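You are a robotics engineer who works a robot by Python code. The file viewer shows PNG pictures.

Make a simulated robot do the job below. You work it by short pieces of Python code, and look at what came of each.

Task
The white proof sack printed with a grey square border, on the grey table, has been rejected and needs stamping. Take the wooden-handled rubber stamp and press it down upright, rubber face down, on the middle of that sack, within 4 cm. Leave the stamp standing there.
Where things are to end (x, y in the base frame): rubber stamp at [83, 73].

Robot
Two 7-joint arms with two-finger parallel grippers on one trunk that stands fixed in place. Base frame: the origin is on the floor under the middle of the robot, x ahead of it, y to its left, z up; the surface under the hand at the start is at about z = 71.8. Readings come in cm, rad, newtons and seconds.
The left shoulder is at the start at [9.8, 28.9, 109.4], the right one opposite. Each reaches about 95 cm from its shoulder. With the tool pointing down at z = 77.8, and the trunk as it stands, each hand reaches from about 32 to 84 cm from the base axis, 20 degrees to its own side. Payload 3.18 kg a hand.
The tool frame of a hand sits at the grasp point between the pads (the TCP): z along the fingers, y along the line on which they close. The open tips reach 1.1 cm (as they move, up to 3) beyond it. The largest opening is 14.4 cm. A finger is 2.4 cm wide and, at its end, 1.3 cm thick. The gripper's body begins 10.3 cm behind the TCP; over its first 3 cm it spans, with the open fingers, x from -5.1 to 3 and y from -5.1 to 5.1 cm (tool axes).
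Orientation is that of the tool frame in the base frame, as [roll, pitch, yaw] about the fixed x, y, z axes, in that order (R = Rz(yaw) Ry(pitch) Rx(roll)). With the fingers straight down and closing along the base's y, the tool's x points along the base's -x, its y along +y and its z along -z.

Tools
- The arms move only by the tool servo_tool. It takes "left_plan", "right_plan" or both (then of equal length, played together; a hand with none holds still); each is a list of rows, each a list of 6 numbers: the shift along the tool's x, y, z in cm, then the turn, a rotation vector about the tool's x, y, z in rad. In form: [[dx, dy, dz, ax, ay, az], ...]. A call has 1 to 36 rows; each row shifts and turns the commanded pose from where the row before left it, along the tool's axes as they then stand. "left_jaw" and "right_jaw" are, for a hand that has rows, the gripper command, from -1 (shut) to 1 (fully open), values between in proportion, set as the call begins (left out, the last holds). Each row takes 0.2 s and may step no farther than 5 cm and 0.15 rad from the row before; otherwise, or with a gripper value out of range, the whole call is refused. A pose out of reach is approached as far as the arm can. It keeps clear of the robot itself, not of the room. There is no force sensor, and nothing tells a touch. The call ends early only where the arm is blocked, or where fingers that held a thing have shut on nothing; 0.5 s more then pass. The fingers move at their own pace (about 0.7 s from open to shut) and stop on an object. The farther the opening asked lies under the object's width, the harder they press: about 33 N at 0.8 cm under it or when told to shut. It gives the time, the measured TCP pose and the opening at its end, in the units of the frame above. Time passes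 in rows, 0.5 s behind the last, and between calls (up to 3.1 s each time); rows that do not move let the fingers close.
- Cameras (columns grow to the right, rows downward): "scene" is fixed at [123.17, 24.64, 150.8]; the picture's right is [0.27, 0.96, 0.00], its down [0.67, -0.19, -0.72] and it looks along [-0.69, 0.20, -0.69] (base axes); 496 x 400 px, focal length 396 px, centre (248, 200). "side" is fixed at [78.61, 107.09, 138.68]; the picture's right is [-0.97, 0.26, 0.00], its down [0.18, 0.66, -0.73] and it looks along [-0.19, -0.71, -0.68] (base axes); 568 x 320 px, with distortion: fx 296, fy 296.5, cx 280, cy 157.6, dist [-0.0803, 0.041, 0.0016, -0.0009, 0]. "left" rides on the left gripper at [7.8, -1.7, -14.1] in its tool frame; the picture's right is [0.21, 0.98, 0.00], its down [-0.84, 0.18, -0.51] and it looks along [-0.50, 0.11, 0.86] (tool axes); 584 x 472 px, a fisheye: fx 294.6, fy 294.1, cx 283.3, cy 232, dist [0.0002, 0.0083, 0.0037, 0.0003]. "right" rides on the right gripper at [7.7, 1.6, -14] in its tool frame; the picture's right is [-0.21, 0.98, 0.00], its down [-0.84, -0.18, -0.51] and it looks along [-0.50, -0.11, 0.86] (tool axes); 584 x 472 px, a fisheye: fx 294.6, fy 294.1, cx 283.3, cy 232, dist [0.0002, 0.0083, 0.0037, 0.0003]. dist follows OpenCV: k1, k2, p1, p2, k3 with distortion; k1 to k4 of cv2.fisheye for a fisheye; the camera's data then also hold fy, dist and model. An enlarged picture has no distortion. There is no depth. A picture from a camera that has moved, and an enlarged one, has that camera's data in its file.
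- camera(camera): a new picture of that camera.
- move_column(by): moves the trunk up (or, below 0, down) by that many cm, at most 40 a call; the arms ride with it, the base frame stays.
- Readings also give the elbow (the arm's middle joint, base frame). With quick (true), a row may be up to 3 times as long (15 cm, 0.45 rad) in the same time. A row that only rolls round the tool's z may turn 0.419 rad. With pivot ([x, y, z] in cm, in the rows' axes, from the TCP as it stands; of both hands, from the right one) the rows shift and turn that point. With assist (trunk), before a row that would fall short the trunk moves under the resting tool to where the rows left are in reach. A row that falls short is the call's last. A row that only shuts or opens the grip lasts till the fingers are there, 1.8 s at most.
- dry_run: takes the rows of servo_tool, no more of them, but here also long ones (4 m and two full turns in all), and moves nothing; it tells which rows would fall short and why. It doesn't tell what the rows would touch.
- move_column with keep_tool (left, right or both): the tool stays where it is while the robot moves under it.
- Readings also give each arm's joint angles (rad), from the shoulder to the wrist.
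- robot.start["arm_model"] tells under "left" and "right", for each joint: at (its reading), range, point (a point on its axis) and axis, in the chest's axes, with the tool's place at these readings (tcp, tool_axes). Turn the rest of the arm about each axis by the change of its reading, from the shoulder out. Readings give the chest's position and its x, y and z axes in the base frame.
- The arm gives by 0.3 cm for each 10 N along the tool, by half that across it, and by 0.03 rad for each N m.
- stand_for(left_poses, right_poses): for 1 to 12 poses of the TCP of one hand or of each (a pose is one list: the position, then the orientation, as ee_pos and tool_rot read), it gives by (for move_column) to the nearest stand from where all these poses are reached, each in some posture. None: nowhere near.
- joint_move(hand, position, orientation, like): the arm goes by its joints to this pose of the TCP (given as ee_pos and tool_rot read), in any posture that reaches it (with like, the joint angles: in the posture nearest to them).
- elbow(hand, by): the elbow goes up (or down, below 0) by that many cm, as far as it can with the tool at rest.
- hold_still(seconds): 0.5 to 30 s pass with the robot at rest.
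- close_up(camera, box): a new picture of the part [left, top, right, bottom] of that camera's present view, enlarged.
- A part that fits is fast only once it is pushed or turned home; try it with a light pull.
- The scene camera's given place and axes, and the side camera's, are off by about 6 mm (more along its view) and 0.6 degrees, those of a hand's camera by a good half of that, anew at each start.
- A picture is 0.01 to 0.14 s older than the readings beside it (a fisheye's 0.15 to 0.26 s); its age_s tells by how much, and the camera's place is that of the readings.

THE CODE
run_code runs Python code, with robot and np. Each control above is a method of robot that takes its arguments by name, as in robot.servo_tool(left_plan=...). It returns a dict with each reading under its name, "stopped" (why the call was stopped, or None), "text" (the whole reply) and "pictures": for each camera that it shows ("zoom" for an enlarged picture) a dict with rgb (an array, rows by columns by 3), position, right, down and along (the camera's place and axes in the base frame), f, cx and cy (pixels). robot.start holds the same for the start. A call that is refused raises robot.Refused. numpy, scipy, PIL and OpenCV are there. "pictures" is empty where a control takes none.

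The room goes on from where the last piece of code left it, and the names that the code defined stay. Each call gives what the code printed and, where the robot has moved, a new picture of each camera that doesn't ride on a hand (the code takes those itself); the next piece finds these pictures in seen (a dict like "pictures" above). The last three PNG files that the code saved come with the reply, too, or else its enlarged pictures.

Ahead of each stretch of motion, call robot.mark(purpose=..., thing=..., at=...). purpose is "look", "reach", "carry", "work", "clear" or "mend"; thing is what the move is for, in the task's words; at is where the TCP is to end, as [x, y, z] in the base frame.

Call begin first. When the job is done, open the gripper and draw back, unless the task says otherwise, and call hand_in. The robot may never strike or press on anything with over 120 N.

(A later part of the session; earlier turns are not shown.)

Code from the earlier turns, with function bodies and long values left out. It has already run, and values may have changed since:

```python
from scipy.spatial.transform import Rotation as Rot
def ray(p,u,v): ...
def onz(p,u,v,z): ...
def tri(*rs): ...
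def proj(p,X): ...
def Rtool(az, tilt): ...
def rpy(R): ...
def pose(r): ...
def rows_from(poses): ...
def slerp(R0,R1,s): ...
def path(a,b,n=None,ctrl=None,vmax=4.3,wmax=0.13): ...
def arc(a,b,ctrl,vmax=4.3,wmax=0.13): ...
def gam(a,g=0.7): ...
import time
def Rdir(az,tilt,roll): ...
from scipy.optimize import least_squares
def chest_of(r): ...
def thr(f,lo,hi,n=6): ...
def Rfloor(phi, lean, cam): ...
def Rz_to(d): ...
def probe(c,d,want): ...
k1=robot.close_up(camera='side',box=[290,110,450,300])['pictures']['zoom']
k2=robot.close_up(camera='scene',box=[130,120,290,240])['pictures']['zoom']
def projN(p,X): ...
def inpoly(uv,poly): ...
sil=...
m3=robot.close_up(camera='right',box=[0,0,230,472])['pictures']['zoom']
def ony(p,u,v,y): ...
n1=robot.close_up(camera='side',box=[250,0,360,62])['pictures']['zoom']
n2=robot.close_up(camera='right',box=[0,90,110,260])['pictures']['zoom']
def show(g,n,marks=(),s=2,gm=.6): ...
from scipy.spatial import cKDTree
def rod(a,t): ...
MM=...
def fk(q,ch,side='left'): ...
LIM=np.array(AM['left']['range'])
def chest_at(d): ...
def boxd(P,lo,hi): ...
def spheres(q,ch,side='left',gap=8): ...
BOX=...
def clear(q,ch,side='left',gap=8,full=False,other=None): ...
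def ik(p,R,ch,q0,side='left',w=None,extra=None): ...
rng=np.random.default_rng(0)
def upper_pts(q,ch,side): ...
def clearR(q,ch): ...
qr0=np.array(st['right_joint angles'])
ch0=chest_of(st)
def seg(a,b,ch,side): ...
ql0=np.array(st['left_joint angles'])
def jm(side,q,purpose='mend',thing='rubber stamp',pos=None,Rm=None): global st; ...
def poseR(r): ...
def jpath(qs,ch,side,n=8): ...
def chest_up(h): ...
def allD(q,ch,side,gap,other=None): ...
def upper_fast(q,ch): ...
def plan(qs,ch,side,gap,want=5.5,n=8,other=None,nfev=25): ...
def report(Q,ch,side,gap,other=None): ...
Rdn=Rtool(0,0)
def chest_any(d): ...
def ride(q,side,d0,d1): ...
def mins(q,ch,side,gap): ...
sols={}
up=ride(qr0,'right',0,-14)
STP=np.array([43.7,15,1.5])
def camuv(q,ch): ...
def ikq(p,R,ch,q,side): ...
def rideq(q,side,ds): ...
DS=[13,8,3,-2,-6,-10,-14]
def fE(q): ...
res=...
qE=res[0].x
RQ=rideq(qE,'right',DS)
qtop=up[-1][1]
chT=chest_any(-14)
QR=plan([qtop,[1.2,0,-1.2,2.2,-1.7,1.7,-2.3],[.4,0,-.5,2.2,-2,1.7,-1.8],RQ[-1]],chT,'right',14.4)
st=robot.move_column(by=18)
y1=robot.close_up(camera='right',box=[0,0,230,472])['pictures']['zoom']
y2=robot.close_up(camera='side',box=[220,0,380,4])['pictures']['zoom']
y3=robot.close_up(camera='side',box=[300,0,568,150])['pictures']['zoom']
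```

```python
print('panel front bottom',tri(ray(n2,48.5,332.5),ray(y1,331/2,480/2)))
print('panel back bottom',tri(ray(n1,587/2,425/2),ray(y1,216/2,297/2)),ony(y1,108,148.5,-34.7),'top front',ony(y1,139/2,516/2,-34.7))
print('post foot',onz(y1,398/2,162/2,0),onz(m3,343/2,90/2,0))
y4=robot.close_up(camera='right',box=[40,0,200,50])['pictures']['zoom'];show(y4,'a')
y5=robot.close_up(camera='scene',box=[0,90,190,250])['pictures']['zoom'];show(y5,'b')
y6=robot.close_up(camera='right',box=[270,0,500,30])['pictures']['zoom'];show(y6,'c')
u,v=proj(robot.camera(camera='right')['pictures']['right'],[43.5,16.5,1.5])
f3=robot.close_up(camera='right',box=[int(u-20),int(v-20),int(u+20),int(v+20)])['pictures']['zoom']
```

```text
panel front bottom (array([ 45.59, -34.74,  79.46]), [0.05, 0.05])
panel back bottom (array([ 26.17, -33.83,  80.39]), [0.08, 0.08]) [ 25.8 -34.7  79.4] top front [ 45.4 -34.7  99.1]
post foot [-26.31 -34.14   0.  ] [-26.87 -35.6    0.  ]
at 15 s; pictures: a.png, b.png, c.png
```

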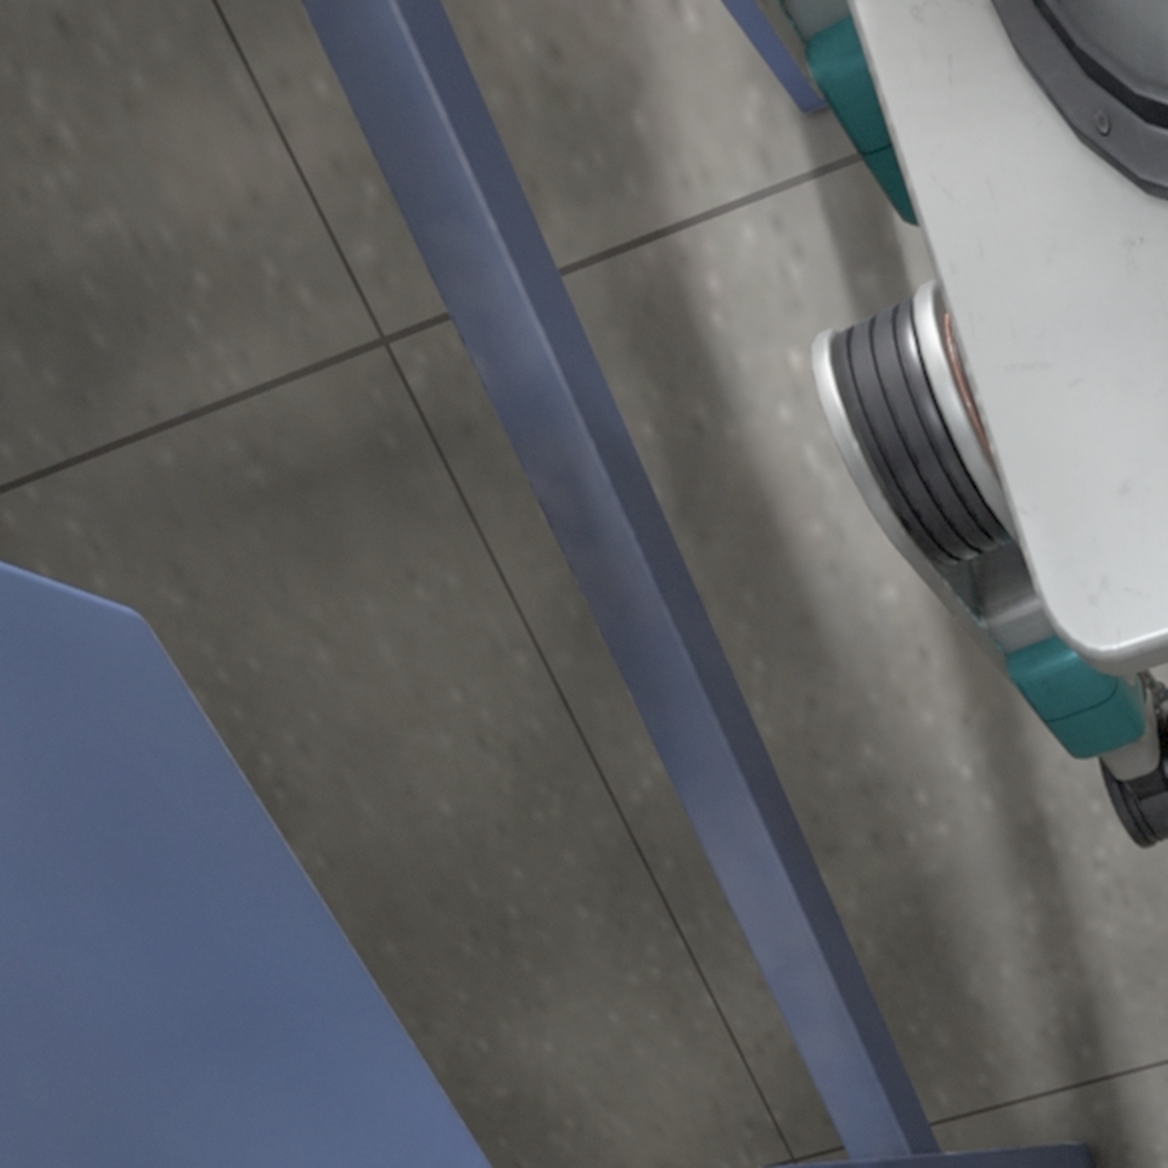

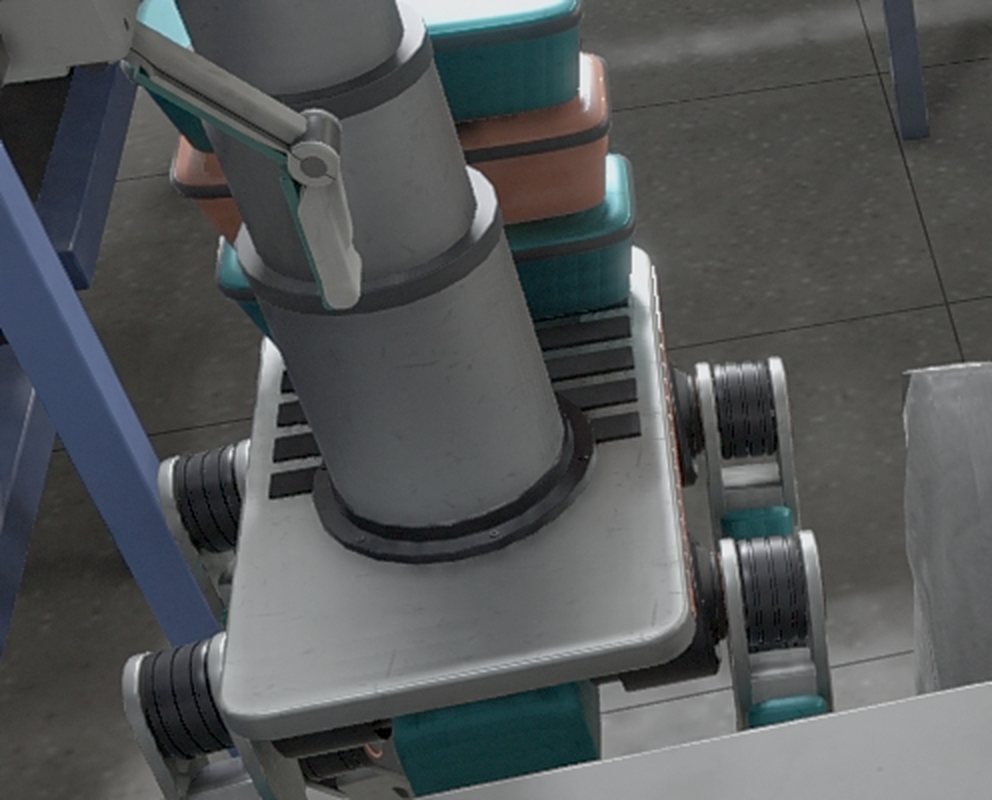

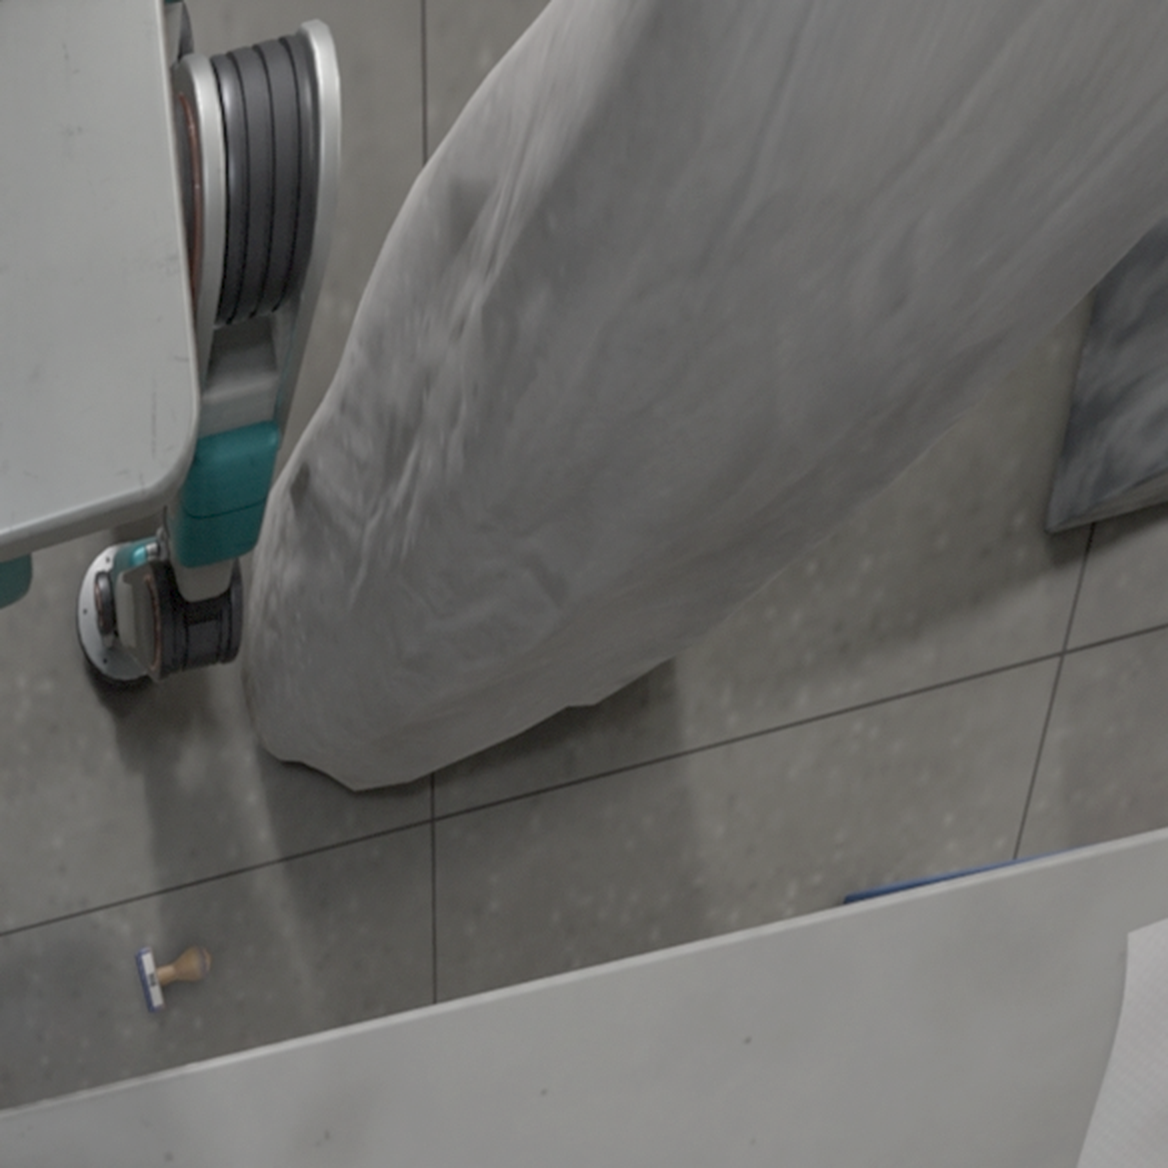

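```python
print('right hip outer top',tri(ray(y4,822/2,400/2),ray(y5,130/2,670/2)),'left hip',tri(ray(y6,328/2,110/2),ray(y5,812/2,548/2)))
print('sack top corner',tri(ray(y1,803/2,72/2),ray(y5,906/2,371/2),ray(y3,322/2,563/2)))
print('rail',tri(ray(y4,935/2,1150/2),ray(n2,1130/2,367/2)))
print('boxes',tri(ray(y3,632/2,305/2),ray(seen['scene'],113,79)))
BOX.update(plat=([-28,-15.5,36],[25.5,15.5,55.5]),hips=([-18,-24,36],[17,24,53]),knee=([10,-23,0],[27.5,23,40]),post=([-36,-38,0],[-26,-27,200]),boxes=([-28,-15,55],[-10,15,86]),mast=([-6,-9,55],[12,9,105]))
def allD(q,ch,side,gap,other=None):
    D=clear(q,ch,side,gap,True,other)
    if side=='right':
        P=upper_fast(q,ch)
        for k in ('panel','roller'): D[k][:3]=boxd(P,*BOX[k]).min()
    return D
DS=[13,8,3,-2,-6,-10,-14,-17.5]
def fE(q):
    r=list((q-[-.05,0,-.15,2.1,-1.7,1.2,-1.5])*[12,20,1,1,.3,.8,.3])+list(np.maximum(np.abs(camuv(q,chest_at(13))-[0,-10])-20,0)*.1)
    for d,qq in zip(DS,rideq(q,'right',DS)):
        D=allD(qq,chest_any(d),'right',14.4)
        r+=[max(0,(5.5 if k!='chest' else 2)-v.min()) for k,v in D.items()]+list(10*np.maximum(np.abs(qq[3:])-[2.3,2.5,2.0,2.6],0))
    return np.array(r)
res=sorted([least_squares(fE,[-.05,0,-.15,2.2,a,1.4,b],diff_step=1e-3,max_nfev=25) for a,b in ((-1.7,-1.5),(-2.3,0),(-2.3,-2.3),(2.3,2.3))],key=lambda s:s.cost)
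for s in res: print(round(s.cost,2),s.x,camuv(s.x,chest_at(13)))
qE=[s.x for s in res if s.x[4]<0][0];RQ=rideq(qE,'right',DS)
def mins(q,ch,side,gap): return {k:round(float(v.min()),1) for k,v in allD(q,ch,side,gap).items() if v.min()<8}
for d,q in zip(DS,RQ):
    f=fk(q,chest_any(d),'right');print(d,q,f[0],f[2][3],f[2][5],mins(q,chest_any(d),'right',14.4))
print(clearR(qE,chest_at(13)))
qtop=np.array(st['right_joint angles']);chT=chest_of(st);oL=spheres(np.array(st['left_joint angles']),chT,'left',0)
QR=plan([qtop,[.6,-.1,-.7,2.0,-2,1.4,-1.2],RQ[-1]],chT,'right',14.4,other=oL,n=14,nfev=40);report(QR,chT,'right',14.4,oL)
QR3=plan([qtop,[1.2,-.12,-.8,1.8,-1.9,1.7,-2.],[0,-.1,-.3,2.1,-2,1.5,-1.],RQ[-1]],chT,'right',14.4,other=oL,n=10,nfev=40);report(QR3,chT,'right',14.4,oL)
```

```text
right hip outer top (array([ 11.17, -23.97,  48.79]), [0.37, 0.37]) left hip (array([12.11, 23.35, 49.29]), [0.25, 0.25])
sack top corner (array([19.72, 31.86, 69.86]), [0.32, 0.44, 0.23])
rail (array([ 40.59, -44.06,  28.51]), [0.16, 0.16])
boxes (array([-23.18,  13.93,  81.27]), [0.02, 0.02])
4.58 [-0.02 -0.   -0.25  2.45  2.51  1.41 -0.01] [-23.25   2.55]
6.47 [-0.03 -0.   -0.21  2.44 -2.46  1.12 -0.21] [ 43.86 -13.9 ]
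6.97 [-0.    0.02 -0.23  2.47 -2.29  1.46 -1.71] [24.69 28.55]
10.74 [ 0.05  0.04 -0.28  2.43 -2.51  1.31 -2.71] [-30.02  10.3 ]
13 [-0.03 -0.   -0.21  2.44 -2.46  1.12 -0.21] [41.39 -2.72 54.04] [ -4.18 -28.05  63.91] [ 29.16 -23.15  61.99] {'plat': 4.1, 'hips': 4.4, 'bed': 6.3, 'boxes': 7.3, 'chest': 7.2}
8 [-0.08 -0.   -0.2   2.4  -2.49  1.15 -0.14] [41.39 -2.72 59.04] [ -4.24 -27.95  66.65] [ 29.16 -23.15  66.99] {'table': 5.4, 'plat': 6.4, 'hips': 7.2, 'bed': 6.3, 'boxes': 7.2, 'chest': 8.0}
3 [-0.14 -0.01 -0.19  2.34 -2.51  1.18 -0.1 ] [41.39 -2.72 64.04] [ -4.18 -27.95  69.86] [ 29.16 -23.15  71.99] {'table': 5.2, 'panel': 7.5, 'bed': 6.4, 'boxes': 7.2}
-2 [-0.2  -0.   -0.18  2.28 -2.52  1.2  -0.06] [41.39 -2.72 69.04] [ -4.06 -28.    73.53] [ 29.16 -23.15  76.99] {'table': 5.4, 'panel': 5.7, 'bed': 6.4, 'boxes': 7.3}
-6 [-0.25 -0.   -0.17  2.22 -2.52  1.21 -0.04] [41.39 -2.72 73.04] [ -3.96 -28.05  76.78] [ 29.16 -23.15  80.99] {'table': 5.8, 'panel': 5.4, 'bed': 6.4, 'boxes': 7.4}
-10 [-0.31 -0.   -0.17  2.16 -2.52  1.22 -0.02] [41.39 -2.72 77.04] [ -3.88 -28.12  80.26] [ 29.16 -23.15  84.99] {'table': 5.2, 'panel': 5.4, 'bed': 6.9, 'boxes': 7.5}
-14 [-0.33 -0.   -0.17  2.14 -2.51  1.22 -0.02] [41.39 -2.72 81.04] [ -3.86 -28.14  84.11] [ 29.16 -23.15  88.99] {'table': 5.3, 'panel': 5.4, 'bed': 7.9, 'boxes': 7.5}
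-17.5 [-0.33 -0.   -0.17  2.14 -2.51  1.22 -0.02] [41.39 -2.72 84.54] [ -3.86 -28.14  87.61] [ 29.16 -23.15  92.49] {'table': 6.5, 'panel': 5.4, 'roller': 6.7, 'bed': 7.9, 'boxes': 7.6}
{'panel': 1.0, 'roller': 6.8, 'table': 26.5, 'head': 18.4, 'rest': (4.1, 'plat')}
[ 0.99 -0.24 -0.19  1.29 -2.28  2.13 -1.2 ] tcp [ 51.48  11.72 123.12] z [-0.42  0.9  -0.11] elbow [ 36.1  -19.71 105.95] off line 13.1 sink 0.0 {'panel': 6.4, 'roller': 3.2}
[-0.33 -0.   -0.17  2.14 -2.51  1.22 -0.02] tcp [41.15 -2.9  84.26] z [ 0.49  0.81 -0.32] elbow [ -4.08 -28.32  87.64] off line 7.8 sink 0.0 {'table': 5.3, 'apron': 8.5, 'panel': 4.5, 'roller': 4.5, 'bed': 7.7, 'boxes': 7.7, 'mast': 8.8, 'chest': 7.0}
[ 1.43 -0.19 -1.7   1.32 -1.9   1.63 -1.68] tcp [37.64 16.51 88.46] z [-0.26  0.09 -0.96] elbow [ 39.81 -18.91 117.38] off line 2.4 sink 0.0 {'roller': 8.6}
[-0.28 -0.12 -0.13  1.65 -2.23  1.53 -0.85] tcp [33.78  5.15 75.79] z [ 0.15  0.98 -0.1 ] elbow [ -2.12 -24.04  87.51] off line 12.7 sink 0.0 {'table': 8.1, 'panel': 3.4, 'roller': 1.7, 'boxes': 5.1, 'mast': 5.9, 'chest': 7.1}
[-0.33 -0.   -0.17  2.14 -2.51  1.22 -0.02] tcp [41.15 -2.9  84.26] z [ 0.49  0.81 -0.32] elbow [ -4.08 -28.32  87.64] off line 1.2 sink 0.0 {'table': 6.5, 'panel': 5.3, 'roller': 6.6, 'bed': 7.7, 'boxes': 5.1, 'mast': 7.7}
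at 15 s; pictures: none, as the robot has not moved
```

```python
def fE(q):
    r=list((q-[0.02,-.01,-.15,2.1,-1.7,1.2,-1.5])*[10,20,1,1,.3,.8,.3])+list(np.maximum(np.abs(camuv(q,chest_at(13))-[0,-25])-[30,8],0)*.15)
    for d,qq in zip(DS,rideq(q,'right',DS)):
        D=allD(qq,chest_any(d),'right',14.4)
        r+=[max(0,(5.5 if k!='chest' else 2)-v.min()) for k,v in D.items()]+list(40*np.maximum(np.abs(qq[3:])-[2.35,2.5,2.0,2.6],0))
    return np.array(r)
qE=least_squares(fE,qE,diff_step=1e-3,max_nfev=40).x;RQ=rideq(qE,'right',DS);print(camuv(qE,chest_at(13)))
for d,q in zip(DS,RQ):
    f=fk(q,chest_any(d),'right');print(d,q,f[0],f[2][3],f[2][5],mins(q,chest_any(d),'right',14.4))
for q2 in (-.2,-.15):
    mid=QR[1].copy();mid[1]=q2;mid[5]=1.8;report([qtop,mid,RQ[-1]],chT,'right',14.4,oL)
```

```text
[ 41.73 -15.26]
13 [-0.01 -0.01 -0.18  2.38 -2.44  1.14 -0.24] [41.35 -2.92 51.47] [ -3.7  -27.7   63.47] [ 29.6  -23.38  60.03] {'plat': 3.9, 'hips': 3.0, 'bed': 6.4, 'boxes': 7.2}
8 [-0.06 -0.01 -0.17  2.34 -2.47  1.17 -0.18] [41.35 -2.92 56.47] [ -3.85 -27.67  66.36] [ 29.6  -23.38  65.03] {'table': 6.4, 'plat': 5.5, 'hips': 6.9, 'bed': 6.5, 'boxes': 7.1}
3 [-0.13 -0.01 -0.17  2.28 -2.49  1.2  -0.14] [41.35 -2.92 61.47] [ -3.87 -27.7   69.69] [ 29.6  -23.38  70.03] {'table': 5.1, 'bed': 6.5, 'boxes': 7.1}
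-2 [-0.19 -0.01 -0.16  2.22 -2.5   1.22 -0.1 ] [41.35 -2.92 66.47] [ -3.83 -27.76  73.43] [ 29.6  -23.38  75.03] {'table': 4.9, 'panel': 6.0, 'bed': 6.6, 'boxes': 7.2}
-6 [-0.25 -0.01 -0.16  2.16 -2.5   1.23 -0.08] [41.35 -2.92 70.47] [ -3.78 -27.82  76.71] [ 29.6  -23.38  79.03] {'table': 5.6, 'panel': 5.2, 'bed': 6.6, 'boxes': 7.2}
-10 [-0.31 -0.01 -0.15  2.1  -2.5   1.23 -0.07] [41.35 -2.92 74.47] [ -3.73 -27.87  80.23] [ 29.6  -23.38  83.03] {'table': 5.6, 'panel': 5.2, 'bed': 7.1, 'boxes': 7.3}
-14 [-0.33 -0.01 -0.15  2.07 -2.5   1.23 -0.06] [41.35 -2.92 78.47] [ -3.72 -27.89  84.08] [ 29.6  -23.38  87.03] {'table': 5.4, 'panel': 5.2, 'boxes': 7.3}
-17.5 [-0.33 -0.01 -0.15  2.07 -2.5   1.23 -0.06] [41.35 -2.92 81.97] [ -3.72 -27.89  87.58] [ 29.6  -23.38  90.53] {'table': 5.7, 'panel': 5.2, 'roller': 7.6, 'boxes': 7.4}
[ 0.99 -0.2  -0.19  1.29 -2.28  1.8  -1.2 ] tcp [ 59.56  12.06 122.78] z [-0.12  0.99 -0.11] elbow [ 36.38 -21.09 105.76] off line 16.3 sink 0.0 {'panel': 5.5, 'roller': 2.3, 'arm2': 6.8}
[-0.33 -0.01 -0.15  2.07 -2.5   1.23 -0.06] tcp [41.09 -3.1  81.69] z [ 0.47  0.82 -0.34] elbow [ -3.94 -28.07  87.61] off line 7.5 sink 0.0 {'table': 3.1, 'apron': 6.3, 'panel': 3.8, 'roller': 3.6, 'beam': 8.5, 'bed': 7.9, 'boxes': 7.5, 'chest': 7.3}
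[ 0.99 -0.15 -0.19  1.29 -2.28  1.8  -1.2 ] tcp [ 61.22   9.74 121.68] z [-0.07  0.99 -0.13] elbow [ 36.67 -22.88 105.57] off line 16.8 sink 0.0 {'panel': 4.6, 'roller': 1.1, 'arm2': 7.8}
[-0.33 -0.01 -0.15  2.07 -2.5   1.23 -0.06] tcp [41.09 -3.1  81.69] z [ 0.47  0.82 -0.34] elbow [ -3.94 -28.07  87.61] off line 7.2 sink 0.0 {'table': 3.0, 'apron': 6.2, 'panel': 2.7, 'roller': 2.3, 'beam': 8.0, 'bed': 7.9, 'boxes': 7.5, 'chest': 7.8}
at 15 s; pictures: none, as the robot has not moved
```

```python
mid=QR[1].copy();mid[1]=-.22;mid[5]=2.0;mid[3]=1.36;report([qtop,mid,RQ[-1]],chT,'right',14.4,oL)
if jm('right',mid): jm('right',RQ[-1])
print(mins(np.array(st['right_joint angles']),chest_of(st),'right',14.4))
show(robot.camera(camera='right')['pictures']['right'],'a')
```

```text
[ 0.99 -0.22 -0.19  1.36 -2.28  2.   -1.2 ] tcp [ 53.47  11.68 124.47] z [-0.29  0.95 -0.12] elbow [ 36.24 -20.38 105.85] off line 14.8 sink 0.0 {'panel': 6.0, 'roller': 2.8, 'arm2': 8.6}
[-0.33 -0.01 -0.15  2.07 -2.5   1.23 -0.06] tcp [41.09 -3.1  81.69] z [ 0.47  0.82 -0.34] elbow [ -3.94 -28.07  87.61] off line 7.8 sink 0.0 {'table': 3.7, 'apron': 6.9, 'panel': 4.2, 'roller': 4.1, 'beam': 8.7, 'bed': 7.9, 'boxes': 7.5, 'chest': 7.1}
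t: 17.3
left_ee_pos: [72.39, 38.74, 104.26]
left_tool_rot: [3.132, 0.788, 3.002]
left_finger_gap: 0.01
left_joint angles: [-0.819, 2.475, 0.342, 1.696, 1.274, -0.309, 1.278]
left_elbow: [28.53, 50.5, 140.94]
right_ee_pos: [53.29, 11.71, 124.32]
right_tool_rot: [-2.031, -1.294, 0.746]
right_finger_gap: 14.37
right_joint angles: [1.688, 0.361, -1.627, 1.367, -0.33, 1.021, -1.487]
right_elbow: [40.43, -38.89, 127.08]
trunk travel left (down, up): [-31.0, 5.9]
chest position: [3.04, -0.02, 123.19]
chest axes: [[1.0, 0.0, -0.0056], [0.0, 1.0, 0.0], [0.0056, 0.0, 1.0]]
asked [ 0.99 -0.22 -0.19  1.36 -2.28  2.   -1.2 ]
{}
at 17 s; pictures: scene, side, a.png
```

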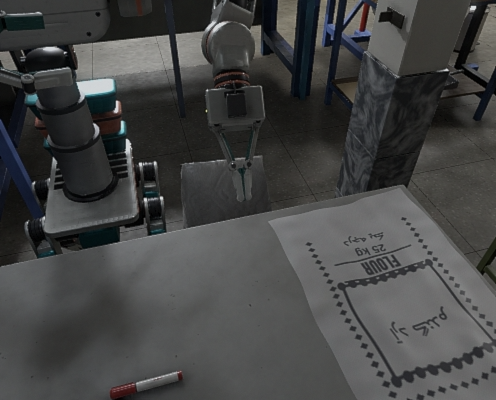

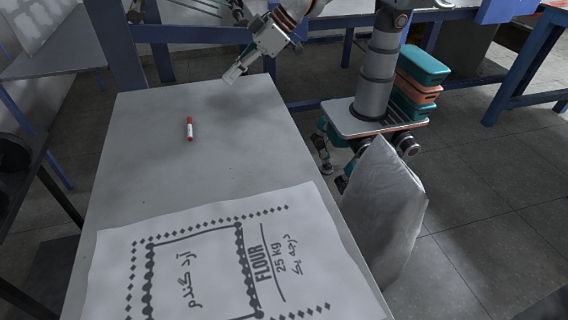

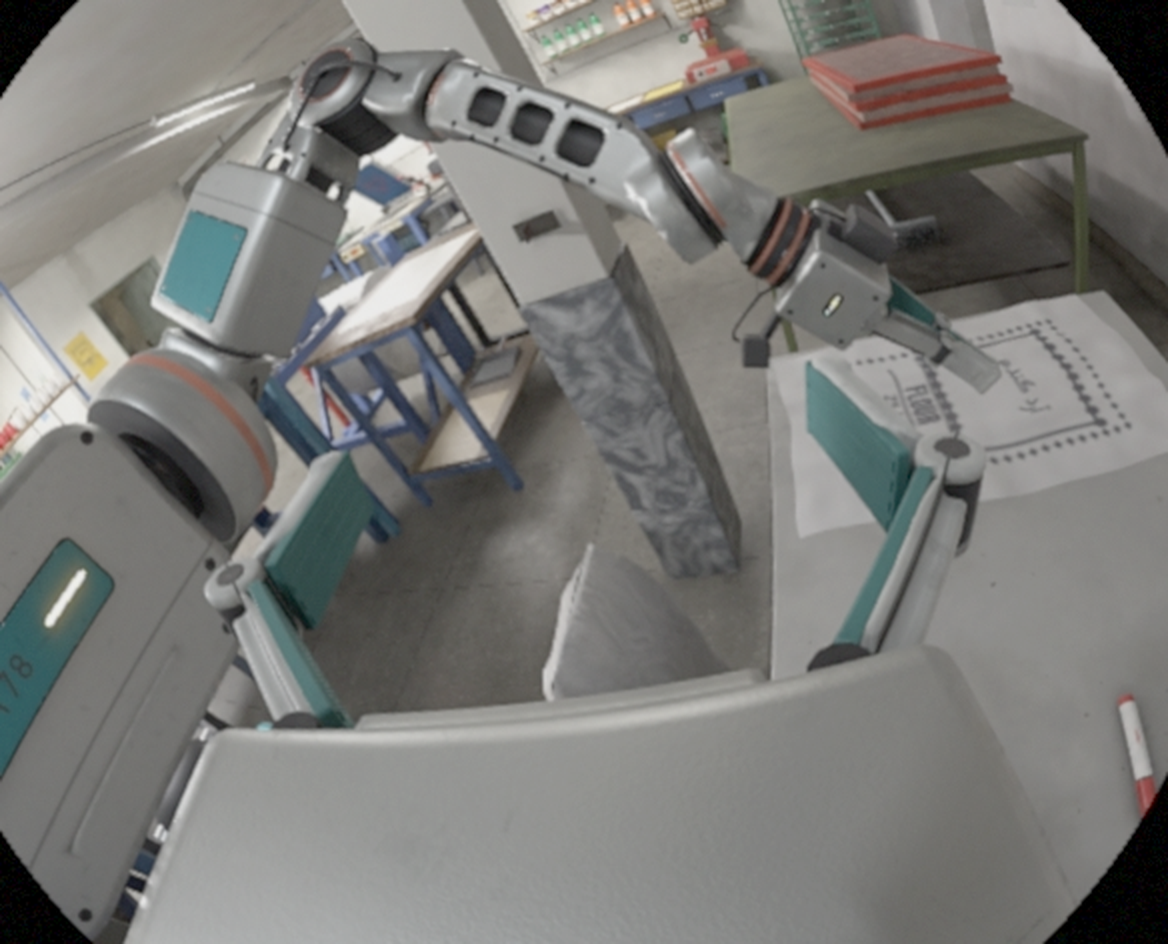

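```python
qn=np.array(st['right_joint angles']);chT=chest_of(st)
f=fk(qn,chT,'right')
print('least change from before',ik(f[0],f[1],chT,qtop,'right',w=np.ones(7)*.3)[0])
def jac(q,ch,side):
    a,B,pt,ax=fk(q,ch,side);return np.r_[np.cross(ax,a-pt).T/100,ax.T]
def selfmotion(q,ch,side,n=40,h=.1):
    p,R,_,_=fk(q,ch,side);out={0:q}
    for sg in (1,-1):
        x=q.copy();prev=sg*np.linalg.svd(jac(q,ch,side))[2][-1]
        for i in range(1,n+1):
            v=np.linalg.svd(jac(x,ch,side))[2][-1];v*=np.sign(v@prev);prev=v
            x=ikq(p,R,ch,x+h*v,side);out[sg*i]=x
    return [(k,out[k]) for k in sorted(out)]
MID=LIM.mean(1);HW=np.diff(LIM,axis=1)[:,0]/2
for k,q in selfmotion(qn,chT,'right',32)[::4]:
    print(k,q,'like',np.linalg.norm(q-mid).round(2),'centre',(((q-MID)/HW)**2).sum().round(2),'home',np.linalg.norm(q-MM['right']['at']).round(2),'manip',np.linalg.svd(jac(q,chT,'right'))[1].prod().round(4),fk(q,chT,'right')[2][3])
print('left history: null-space drift against least change')
H=[([0.531,2.258,-0.223,1.979,2.665,-1.569,0.649],[-0.475,2.168,0.618,2.316,0.951,-0.658,1.401]),([-0.475,2.168,0.618,2.316,0.951,-0.658,1.401],[-0.737,2.297,0.74,2.135,0.784,-0.63,1.522]),([-0.737,2.295,0.74,2.133,0.782,-0.627,1.52],[-0.365,2.155,0.501,1.984,1.208,-0.649,1.311])]
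for a,b in H:
    a=np.array(a);b=np.array(b);A=fk(a,ch0);B=fk(b,ch0);q=a.copy()
    for s in np.linspace(0,1,30): q=ikq(A[0]+s*(B[0]-A[0]),slerp(A[1],B[1],s),ch0,q,'left')
    print(q,b,fk(q,ch0)[2][3],B[2][3])
v1=robot.close_up(camera='right',box=[230,240,420,360])['pictures']['zoom'];show(v1,'a')
v2=robot.close_up(camera='right',box=[20,10,240,290])['pictures']['zoom'];show(v2,'b')
```

```text
least change from before [ 1.59  0.36 -1.48  1.37 -0.52  1.04 -1.37]
-32 [ 2.33 -0.5  -3.32  1.37  1.    2.28 -2.76] like 4.99 centre 4.9 home 3.27 manip 0.0532 [ 30.68 -11.82 142.85]
-28 [ 2.34 -0.34 -3.11  1.37  0.96  2.01 -2.63] like 4.78 centre 4.26 home 3.06 manip 0.0631 [ 31.94 -16.47 144.56]
-24 [ 2.32 -0.18 -2.9   1.37  0.88  1.76 -2.5 ] like 4.56 centre 3.64 home 2.86 manip 0.07 [ 33.45 -21.59 144.97]
-20 [ 2.26 -0.02 -2.69  1.37  0.76  1.54 -2.36] like 4.31 centre 3.06 home 2.66 manip 0.0736 [ 35.04 -26.61 143.91]
-16 [ 2.17  0.11 -2.47  1.37  0.6   1.34 -2.2 ] like 4.05 centre 2.54 home 2.47 manip 0.0751 [ 36.54 -31.   141.58]
-12 [ 2.07  0.22 -2.26  1.37  0.4   1.19 -2.03] like 3.76 centre 2.08 home 2.29 manip 0.0761 [ 37.81 -34.41 138.36]
-8 [ 1.94  0.29 -2.04  1.37  0.18  1.09 -1.85] like 3.45 centre 1.7 home 2.13 manip 0.0771 [ 38.81 -36.79 134.69]
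-4 [ 1.82  0.34 -1.83  1.37 -0.07  1.03 -1.66] like 3.12 centre 1.4 home 1.99 manip 0.0782 [ 39.53 -38.22 130.84]
0 [ 1.69  0.36 -1.63  1.37 -0.33  1.02 -1.49] like 2.78 centre 1.17 home 1.9 manip 0.0788 [ 40.01 -38.82 126.92]
4 [ 1.56  0.36 -1.42  1.37 -0.6   1.05 -1.33] like 2.43 centre 1.03 home 1.86 manip 0.0792 [ 40.25 -38.64 122.94]
8 [ 1.43  0.32 -1.21  1.37 -0.87  1.12 -1.2 ] like 2.06 centre 0.96 home 1.86 manip 0.0797 [ 40.26 -37.65 118.95]
12 [ 1.3   0.26 -1.    1.37 -1.15  1.23 -1.1 ] like 1.69 centre 0.98 home 1.91 manip 0.081 [ 40.   -35.8  115.08]
16 [ 1.19  0.18 -0.79  1.37 -1.42  1.38 -1.05] like 1.31 centre 1.09 home 1.99 manip 0.0832 [ 39.44 -33.05 111.57]
20 [ 1.1   0.07 -0.6   1.37 -1.68  1.55 -1.04] like 0.91 centre 1.3 home 2.09 manip 0.0857 [ 38.6  -29.56 108.74]
24 [ 1.03 -0.06 -0.41  1.37 -1.94  1.75 -1.09] like 0.52 centre 1.59 home 2.22 manip 0.0872 [ 37.56 -25.62 106.83]
28 [ 0.99 -0.18 -0.24  1.37 -2.2   1.94 -1.17] like 0.12 centre 1.95 home 2.36 manip 0.0868 [ 36.42 -21.59 105.93]
32 [ 0.97 -0.3  -0.09  1.37 -2.47  2.14 -1.29] like 0.28 centre 2.36 home 2.52 manip 0.084 [ 35.28 -17.8  105.91]
left history: null-space drift against least change
[-0.48  2.17  0.62  2.32  0.95 -0.66  1.4 ] [-0.47  2.17  0.62  2.32  0.95 -0.66  1.4 ] [ 31.05  58.08 116.69] [ 31.05  58.07 116.72]
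[-0.74  2.29  0.74  2.14  0.79 -0.63  1.52] [-0.74  2.3   0.74  2.13  0.78 -0.63  1.52] [ 36.9   54.85 113.3 ] [ 36.93  54.8  113.39]
[-0.36  2.16  0.49  1.98  1.2  -0.64  1.32] [-0.36  2.15  0.5   1.98  1.21 -0.65  1.31] [ 29.34  58.37 118.33] [ 29.29  58.52 118.06]
at 17 s; pictures: a.png, b.png
```

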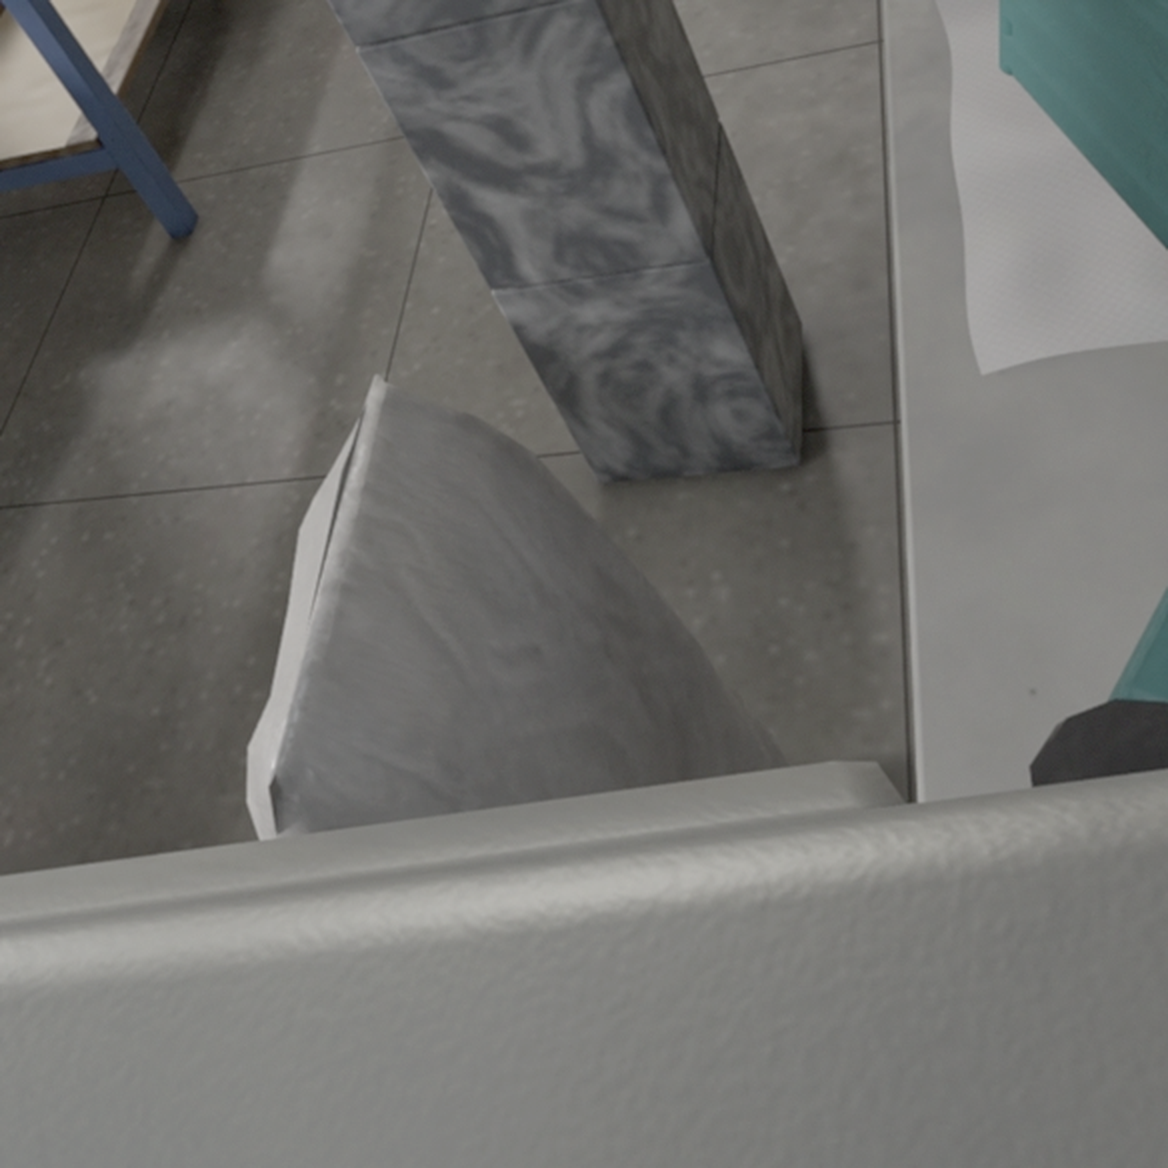

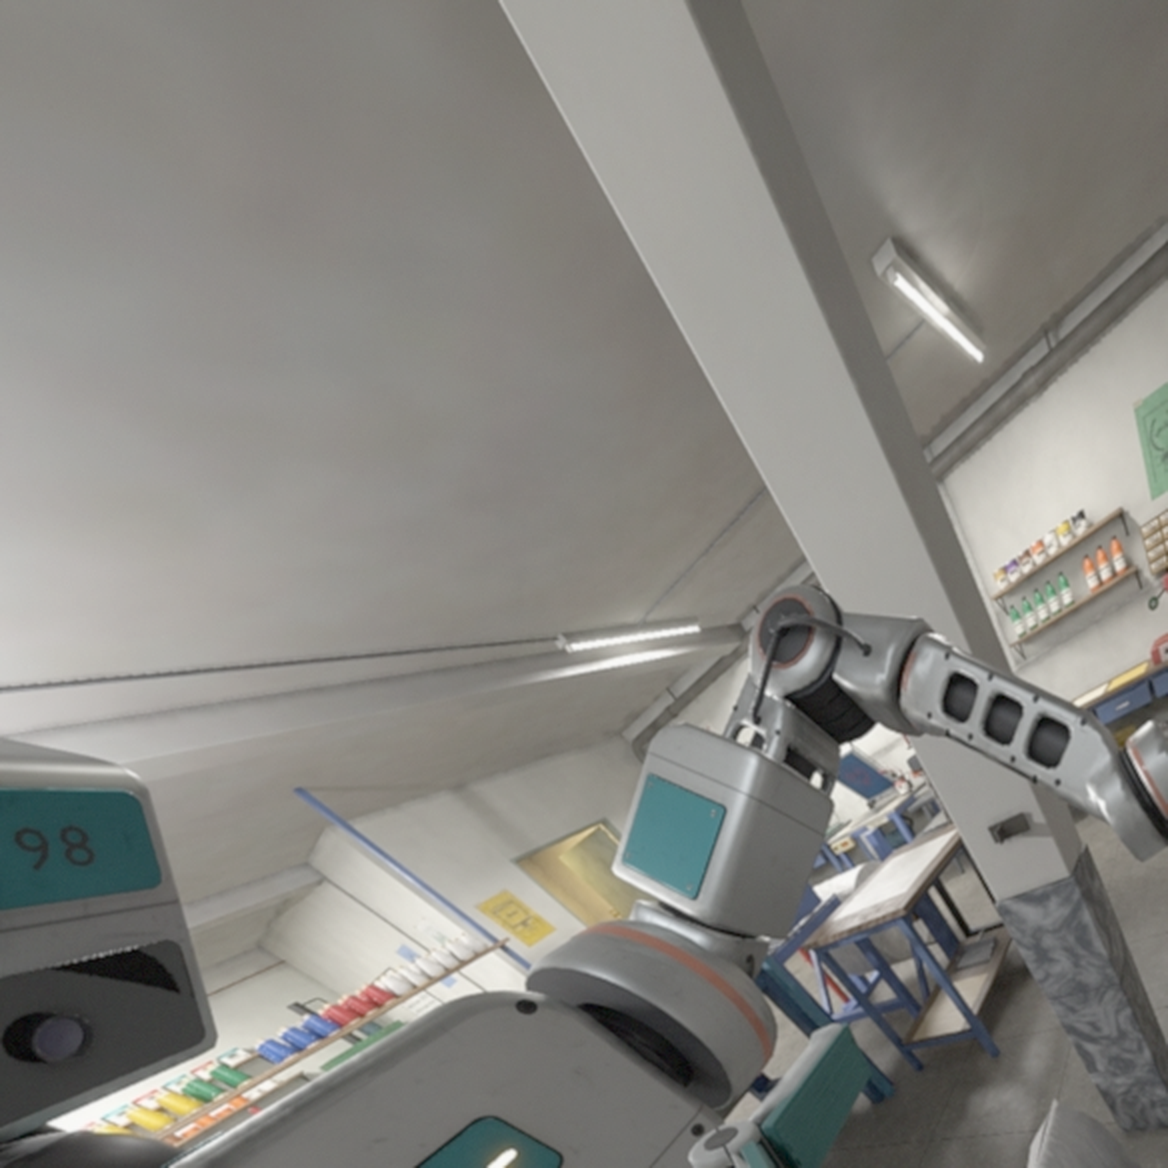

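```python
V=np.mgrid[0:45:1.,15:70:1.,0:75:1.].reshape(3,-1).T
sil2=sil+[(v1,2,[(378,372),(388,381),(420,396),(482,414),(533,446),(604,522),(664,592),(724,672),(789,762),(1100,1200),(1100,2500),(0,2500),(255,838),(244,750),(265,700),(297,530),(352,420)])]
for g,s,poly in sil2: V=V[inpoly(projN(g,V)*s,poly)]
print('far top',tri(ray(v1,378/2,378/2),ray(k2,821/2,250/2),ray(k1,748/2,275/2)),'near top',tri(ray(v1,275/2,780/2),ray(y5,906/2,371/2),ray(y3,322/2,563/2)))
for z in (30,38,44,50,56,62,66,69):
    W=V[V[:,2]==z];print(z,[(y,int(W[W[:,1]==y][:,0].max())) for y in (28,30,32,35,40,50,58) if (W[:,1]==y).any()])
SK=np.r_[V[V[:,0]<=21+(69-V[:,2])*0.55],[[19.7-.06*k,31.9+k,69.9] for k in range(29)]];KT=cKDTree(SK)
from scipy.sparse import lil_matrix
def nullv(q,ch,side):
    J=jac(q,ch,side);v=np.array([(-1)**i*np.linalg.det(np.delete(J,i,1)) for i in range(7)]);return v/np.linalg.norm(v)
def hplan(Q0,ch,side,gap,endres,want=5.5,other=None,nfev=40,wn=40,wants={}):
    Q0=np.array(Q0);n=len(Q0)-1
    def knot(a,b,c):
        D=allD(c,ch,side,gap,other);pa,pb,pc=(fk(x,ch,side)[0] for x in (a,b,c))
        return np.r_[[max(0,wants.get(k,want)-v.min()) for k,v in D.items()],wn*nullv((b+c)/2,ch,side)@(c-b),2.0*(c-b),4*(c-2*b+a),0.08*(pc-pb),.1*(pc-2*pb+pa),30*max(0,-0.22-c[1]+0.2*max(0,c[0]-2.0))]
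    def f(x):
        Q=np.r_[Q0[:1],Q0[:1],x.reshape(n,7)]
        return np.concatenate([knot(*Q[i:i+3]) for i in range(n)]+[endres(Q[-1])])
    m=len(knot(Q0[0],Q0[0],Q0[1]));me=len(endres(Q0[-1]));Sp=lil_matrix((n*m+me,7*n),dtype=int)
    for i in range(n): Sp[i*m:(i+1)*m,max(0,i-2)*7:(i+1)*7]=1
    Sp[n*m:,-7:]=1
    from scipy.optimize._numdiff import approx_derivative,group_columns
    grp=group_columns(Sp)
    def jf(x): return approx_derivative(f,x,method='2-point',abs_step=1e-3,sparsity=(Sp,grp)).toarray()
    lo,hi=np.tile(LIM[:,0]+.12,n),np.tile(LIM[:,1]-.12,n)
    s=least_squares(f,np.clip(Q0[1:].ravel(),lo+1e-3,hi-1e-3),jac=jf,bounds=(lo,hi),max_nfev=nfev)
    return np.r_[Q0[:1],s.x.reshape(n,7)],s.cost
def lin(qs,n):
    qs=np.array(qs,float);t=np.linspace(0,len(qs)-1,n+1);return np.array([np.interp(t,range(len(qs)),qs[:,j]) for j in range(7)]).T
DU=[-17.5,-10,-3,3,8,13]
def endE(q):
    r=[];Qr=rideq(q,'right',DU)
    for d,qq in zip(DU,Qr):
        D=allD(qq,chest_any(d),'right',14.4)
        r+=[max(0,(5 if k!='chest' else 2)-v.min()) for k,v in D.items()]+list(40*np.maximum(np.abs(qq[3:])-[2.36,2.6,2.1,2.7],0))
    return np.r_[r,(Qr[-1][:2]-[0,0])*[15,30],np.maximum(np.abs(camuv(Qr[-1],chest_at(13))-[0,-18])-[35,20],0)*.03]
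t0=time.time();cand=[]
for wr in ([-2.5,1.23,-.3],[-2.3,1.46,-1.7]):
    Q,c=hplan(lin([qn,[1.1,-.15,-.9,1.6,-1.3,1.2,-1.2],[.3,-.15,-.4,2,-2,1.2,wr[2]],np.r_[RQ[-1][:4],wr]],16),chT,'right',14.4,endE,nfev=40)
    cand.append((c,Q));print(c,time.time()-t0)
Qr_=min(cand,key=lambda x:x[0])[1]
for q in Qr_:
    f=fk(q,chT,'right');print(q,f[0],f[2][3],mins(q,chT,'right',14.4))
```

```text
far top (array([17.32, 60.42, 66.34]), [0.74, 0.76, 0.05]) near top (array([19.54, 32.11, 70.22]), [0.91, 0.78, 0.33])
30 [(28, 26), (30, 27), (32, 29), (35, 31), (40, 33), (50, 32), (58, 30)]
38 [(28, 24), (30, 26), (32, 28), (35, 30), (40, 33), (50, 32), (58, 29)]
44 [(30, 25), (32, 27), (35, 30), (40, 33), (50, 32), (58, 28)]
50 [(30, 24), (32, 26), (35, 29), (40, 33), (50, 31), (58, 28)]
56 [(30, 23), (32, 25), (35, 28), (40, 32), (50, 31), (58, 27)]
62 [(32, 22), (35, 26), (40, 31), (50, 32), (58, 25)]
66 [(32, 20), (35, 24), (40, 30), (50, 31), (58, 23)]
69 [(32, 19), (35, 23), (40, 29), (50, 31)]
14.827473458196476 19.297973155975342
13.77956839551364 39.87212657928467
[ 1.69  0.36 -1.63  1.37 -0.33  1.02 -1.49] [ 53.33  11.66 124.36] [ 40.01 -38.82 126.92] {}
[ 1.7   0.29 -1.62  1.38 -0.34  0.84 -1.49] [ 53.63  16.09 124.35] [ 40.56 -36.36 127.36] {}
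[ 1.68  0.19 -1.59  1.38 -0.36  0.58 -1.51] [ 53.87  22.28 124.55] [ 41.21 -32.62 126.76] {}
[ 1.6   0.07 -1.53  1.38 -0.37  0.29 -1.56] [ 53.64  28.47 124.96] [ 41.57 -28.28 124.1 ] {}
[ 1.45 -0.05 -1.43  1.37 -0.41  0.04 -1.63] [ 52.74  33.37 125.27] [ 41.01 -23.85 119.11] {'roller': 7.3}
[ 1.24 -0.16 -1.31  1.38 -0.51 -0.13 -1.7 ] [ 51.37  36.05 124.89] [ 38.77 -20.01 112.27] {'roller': 5.4}
[ 0.97 -0.22 -1.17  1.43 -0.67 -0.18 -1.77] [ 50.11  35.43 123.03] [ 34.36 -17.99 104.28] {'panel': 7.4, 'roller': 5.0}
[ 0.63 -0.24 -1.03  1.56 -0.88 -0.15 -1.82] [ 49.43  31.16 119.53] [ 26.78 -17.71  96.01] {'panel': 5.0, 'roller': 5.3, 'mast': 7.7, 'chest': 6.2}
[ 0.42 -0.21 -0.94  1.66 -1.09 -0.09 -1.92] [ 49.25  26.35 116.64] [ 20.72 -18.65  91.8 ] {'mast': 6.0, 'chest': 6.8}
[ 0.28 -0.16 -0.88  1.76 -1.28 -0.03 -2.06] [ 49.04  21.96 113.89] [ 16.69 -20.66  89.53] {'mast': 5.5}
[ 0.2  -0.09 -0.85  1.83 -1.45 -0.01 -2.2 ] [ 48.6   18.32 111.13] [ 14.14 -23.44  88.21] {'mast': 5.7}
[ 0.15  0.   -0.83  1.89 -1.59  0.01 -2.32] [ 47.78  15.49 108.29] [ 12.44 -26.62  87.46] {'mast': 6.5}
[ 0.1   0.07 -0.8   1.94 -1.75  0.09 -2.35] [ 46.5   13.5  105.29] [ 10.65 -29.35  87.07] {'bed': 6.2, 'mast': 7.5}
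[ 0.01  0.1  -0.74  1.98 -1.94  0.26 -2.25] [ 44.71  12.4  102.04] [  7.69 -30.26  86.76] {'bed': 5.6, 'mast': 7.5}
[-0.09  0.08 -0.66  2.04 -2.15  0.5  -2.02] [42.32 11.81 98.32] [  4.01 -29.78  86.66] {'bed': 6.1, 'mast': 6.4}
[-0.19  0.04 -0.58  2.09 -2.35  0.79 -1.67] [39.   11.29 94.11] [  0.52 -28.78  86.92] {'bed': 7.2, 'mast': 5.5}
[-0.28  0.01 -0.51  2.13 -2.49  1.1  -1.24] [34.3  10.6  89.93] [ -2.5  -27.78  87.44] {'boxes': 7.9, 'mast': 5.0}
at 17 s; pictures: none, as the robot has not moved
```

```python
def hplan(Q0,ch,side,gap,endres,want=5.5,other=None,nfev=40,wn=40,wants={},extra=lambda q:[]):
    Q0=np.array(Q0);n=len(Q0)-1
    def knot(a,b,c):
        D=allD(c,ch,side,gap,other);pa,pb,pc=(fk(x,ch,side)[0] for x in (a,b,c))
        return np.r_[[max(0,wants.get(k,want)-v.min()) for k,v in D.items()],wn*nullv((b+c)/2,ch,side)@(c-b),2.0*(c-b),4*(c-2*b+a),0.08*(pc-pb),.1*(pc-2*pb+pa),30*max(0,-0.2-c[1]+0.2*max(0,c[0]-2.0)),extra(c)]
    def f(x):
        Q=np.r_[Q0[:1],Q0[:1],x.reshape(n,7)]
        return np.concatenate([knot(*Q[i:i+3]) for i in range(n)]+[endres(Q[-1])])
    m=len(knot(Q0[0],Q0[0],Q0[1]));me=len(endres(Q0[-1]));Sp=lil_matrix((n*m+me,7*n),dtype=int)
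    for i in range(n): Sp[i*m:(i+1)*m,max(0,i-2)*7:(i+1)*7]=1
    Sp[n*m:,-7:]=1
    from scipy.optimize._numdiff import approx_derivative,group_columns
    grp=group_columns(Sp)
    def jf(x): return approx_derivative(f,x,method='2-point',abs_step=1e-3,sparsity=(Sp,grp)).toarray()
    lo,hi=np.tile(LIM[:,0]+.12,n),np.tile(LIM[:,1]-.12,n)
    s=least_squares(f,np.clip(Q0[1:].ravel(),lo+1e-3,hi-1e-3),jac=jf,bounds=(lo,hi),max_nfev=nfev)
    return np.r_[Q0[:1],s.x.reshape(n,7)],s.cost
oL=spheres(np.array(st['left_joint angles']),chT,'left',0)
t0=time.time();cand=[]
for wr in ([-2.5,1.23,-.3],[-2.3,1.46,-1.7]):
    Q,c=hplan(lin([qn,[1.1,-.15,-.9,1.6,-1.3,1.2,-1.2],[.3,-.15,-.4,2,-2,1.2,wr[2]],np.r_[RQ[-1][:4],wr]],18),chT,'right',14.4,endE,nfev=50,other=oL,extra=lambda q:[15*max(0,.5-q[5])])
    cand.append((c,Q));print(c,time.time()-t0)
Qr_=min(cand,key=lambda x:x[0])[1]
for q in Qr_:
    f=fk(q,chT,'right');print(q,f[0],f[2][3],mins(q,chT,'right',14.4),allD(q,chT,'right',14.4,oL)['arm2'].min().round(1))
for d,q in zip(DU,rideq(Qr_[-1],'right',DU)): print(d,q,mins(q,chest_any(d),'right',14.4),camuv(q,chest_any(d)))
```

```text
21.06576669345046 33.32161808013916
23.01224438829912 51.81325554847717
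[ 1.69  0.36 -1.63  1.37 -0.33  1.02 -1.49] [ 53.33  11.66 124.36] [ 40.01 -38.82 126.92] {} 17.8
[ 1.59  0.34 -1.59  1.35 -0.3   1.42 -1.55] [ 46.41   8.75 125.33] [ 40.38 -38.16 123.69] {} 19.2
[ 1.48  0.26 -1.56  1.35 -0.39  1.93 -1.68] [ 38.02   4.2  126.28] [ 40.89 -35.06 119.72] {'roller': 7.9} 25.9
[ 1.4   0.13 -1.51  1.38 -0.66  2.34 -1.89] [ 31.33   1.13 125.54] [ 41.   -30.47 116.88] {'roller': 5.4} 24.2
[ 1.38  0.03 -1.45  1.4  -1.    2.45 -2.16] [ 26.29   2.17 121.38] [ 40.87 -26.71 116.36] {'roller': 5.4, 'chest': 7.8} 21.9
[ 1.39 -0.06 -1.41  1.43 -1.22  2.19 -2.4 ] [ 23.22   8.31 114.6 ] [ 40.67 -23.5  117.1 ] {'roller': 5.8, 'chest': 5.4} 17.6
[ 1.27 -0.16 -1.34  1.49 -1.37  1.74 -2.45] [ 20.01  18.71 109.43] [ 39.   -19.96 113.05] {'roller': 5.4, 'mast': 6.2, 'chest': 5.5} 11.8
[ 0.97 -0.22 -1.28  1.55 -1.48  1.28 -2.35] [ 17.44  28.78 107.87] [ 34.15 -18.12 103.89] {'panel': 7.2, 'roller': 4.9, 'chest': 6.9} 7.9
[ 0.62 -0.22 -1.25  1.61 -1.55  0.87 -2.17] [ 17.68  34.5  107.6 ] [ 25.92 -18.01  95.23] {'panel': 5.1, 'roller': 4.7, 'chest': 5.5} 9.1
[ 0.46 -0.17 -1.23  1.7  -1.68  0.62 -1.95] [ 21.08  34.71 106.91] [ 21.41 -19.96  91.75] {'panel': 5.7, 'roller': 7.2, 'mast': 6.4, 'chest': 5.5} 12.9
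[ 0.37 -0.09 -1.18  1.78 -1.83  0.5  -1.72] [ 25.34  32.25 105.82] [ 18.93 -22.69  89.95] {'panel': 6.4, 'roller': 7.9, 'mast': 5.8, 'chest': 7.5} 17.8
[ 0.29 -0.02 -1.09  1.86 -1.99  0.49 -1.49] [ 29.74  28.68 104.28] [ 16.64 -25.27  88.72] {'panel': 5.8, 'mast': 5.5} 16.7
[ 0.19  0.02 -0.97  1.92 -2.13  0.54 -1.29] [ 33.95  24.66 102.36] [ 13.58 -27.09  87.69] {'panel': 7.0, 'bed': 7.8, 'mast': 5.5} 16.2
[ 0.08  0.04 -0.84  1.97 -2.26  0.61 -1.1 ] [ 37.38  20.52 100.04] [  9.98 -27.94  86.98] {'bed': 7.2, 'mast': 5.5} 19.0
[-0.03  0.03 -0.71  2.01 -2.36  0.7  -0.9 ] [39.83 16.39 97.33] [  6.23 -27.97  86.67] {'bed': 7.4, 'mast': 5.5} 24.2
[-0.12  0.02 -0.58  2.05 -2.43  0.81 -0.69] [41.41 12.12 94.29] [  2.94 -27.73  86.72] {'bed': 7.9, 'mast': 6.1} 27.8
[-0.2   0.   -0.44  2.08 -2.45  0.93 -0.48] [42.13  7.65 91.09] [  0.29 -27.63  86.97] {'mast': 7.4} 30.2
[-0.27 -0.   -0.31  2.09 -2.42  1.06 -0.25] [42.04  2.96 87.9 ] [ -1.84 -27.84  87.31] {'table': 7.6} 33.9
[-0.32 -0.   -0.16  2.08 -2.36  1.19 -0.03] [41.21 -1.97 84.94] [ -3.72 -28.3   87.71] {'table': 7.1, 'panel': 5.1, 'roller': 7.4, 'bed': 7.7, 'boxes': 7.8} 39.1
-17.5 [-0.32 -0.   -0.16  2.08 -2.36  1.19 -0.03] {'table': 6.8, 'panel': 5.2, 'roller': 7.5, 'bed': 7.8, 'boxes': 7.8} [ 60.31 -24.97]
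-10 [-0.3  -0.   -0.16  2.11 -2.37  1.19 -0.04] {'table': 5.4, 'panel': 5.2, 'bed': 6.8, 'boxes': 7.7} [ 58.46 -23.73]
-3 [-0.2  -0.   -0.17  2.21 -2.37  1.18 -0.07] {'table': 4.8, 'panel': 5.7, 'bed': 6.4, 'boxes': 7.6} [ 56.43 -22.5 ]
3 [-0.12 -0.   -0.18  2.29 -2.36  1.17 -0.11] {'table': 4.8, 'apron': 8.0, 'bed': 6.3, 'boxes': 7.5} [ 54.42 -21.37]
8 [-0.06 -0.   -0.19  2.34 -2.34  1.15 -0.16] {'table': 5.0, 'apron': 7.9, 'plat': 6.2, 'hips': 6.8, 'bed': 6.3, 'boxes': 7.5} [ 52.5  -20.38]
13 [ 0.    0.   -0.2   2.39 -2.31  1.12 -0.22] {'table': 7.2, 'apron': 7.9, 'plat': 4.3, 'hips': 3.2, 'panel': 7.8, 'bed': 6.3, 'boxes': 7.7} [ 50.33 -19.35]
at 17 s; pictures: none, as the robot has not moved
```

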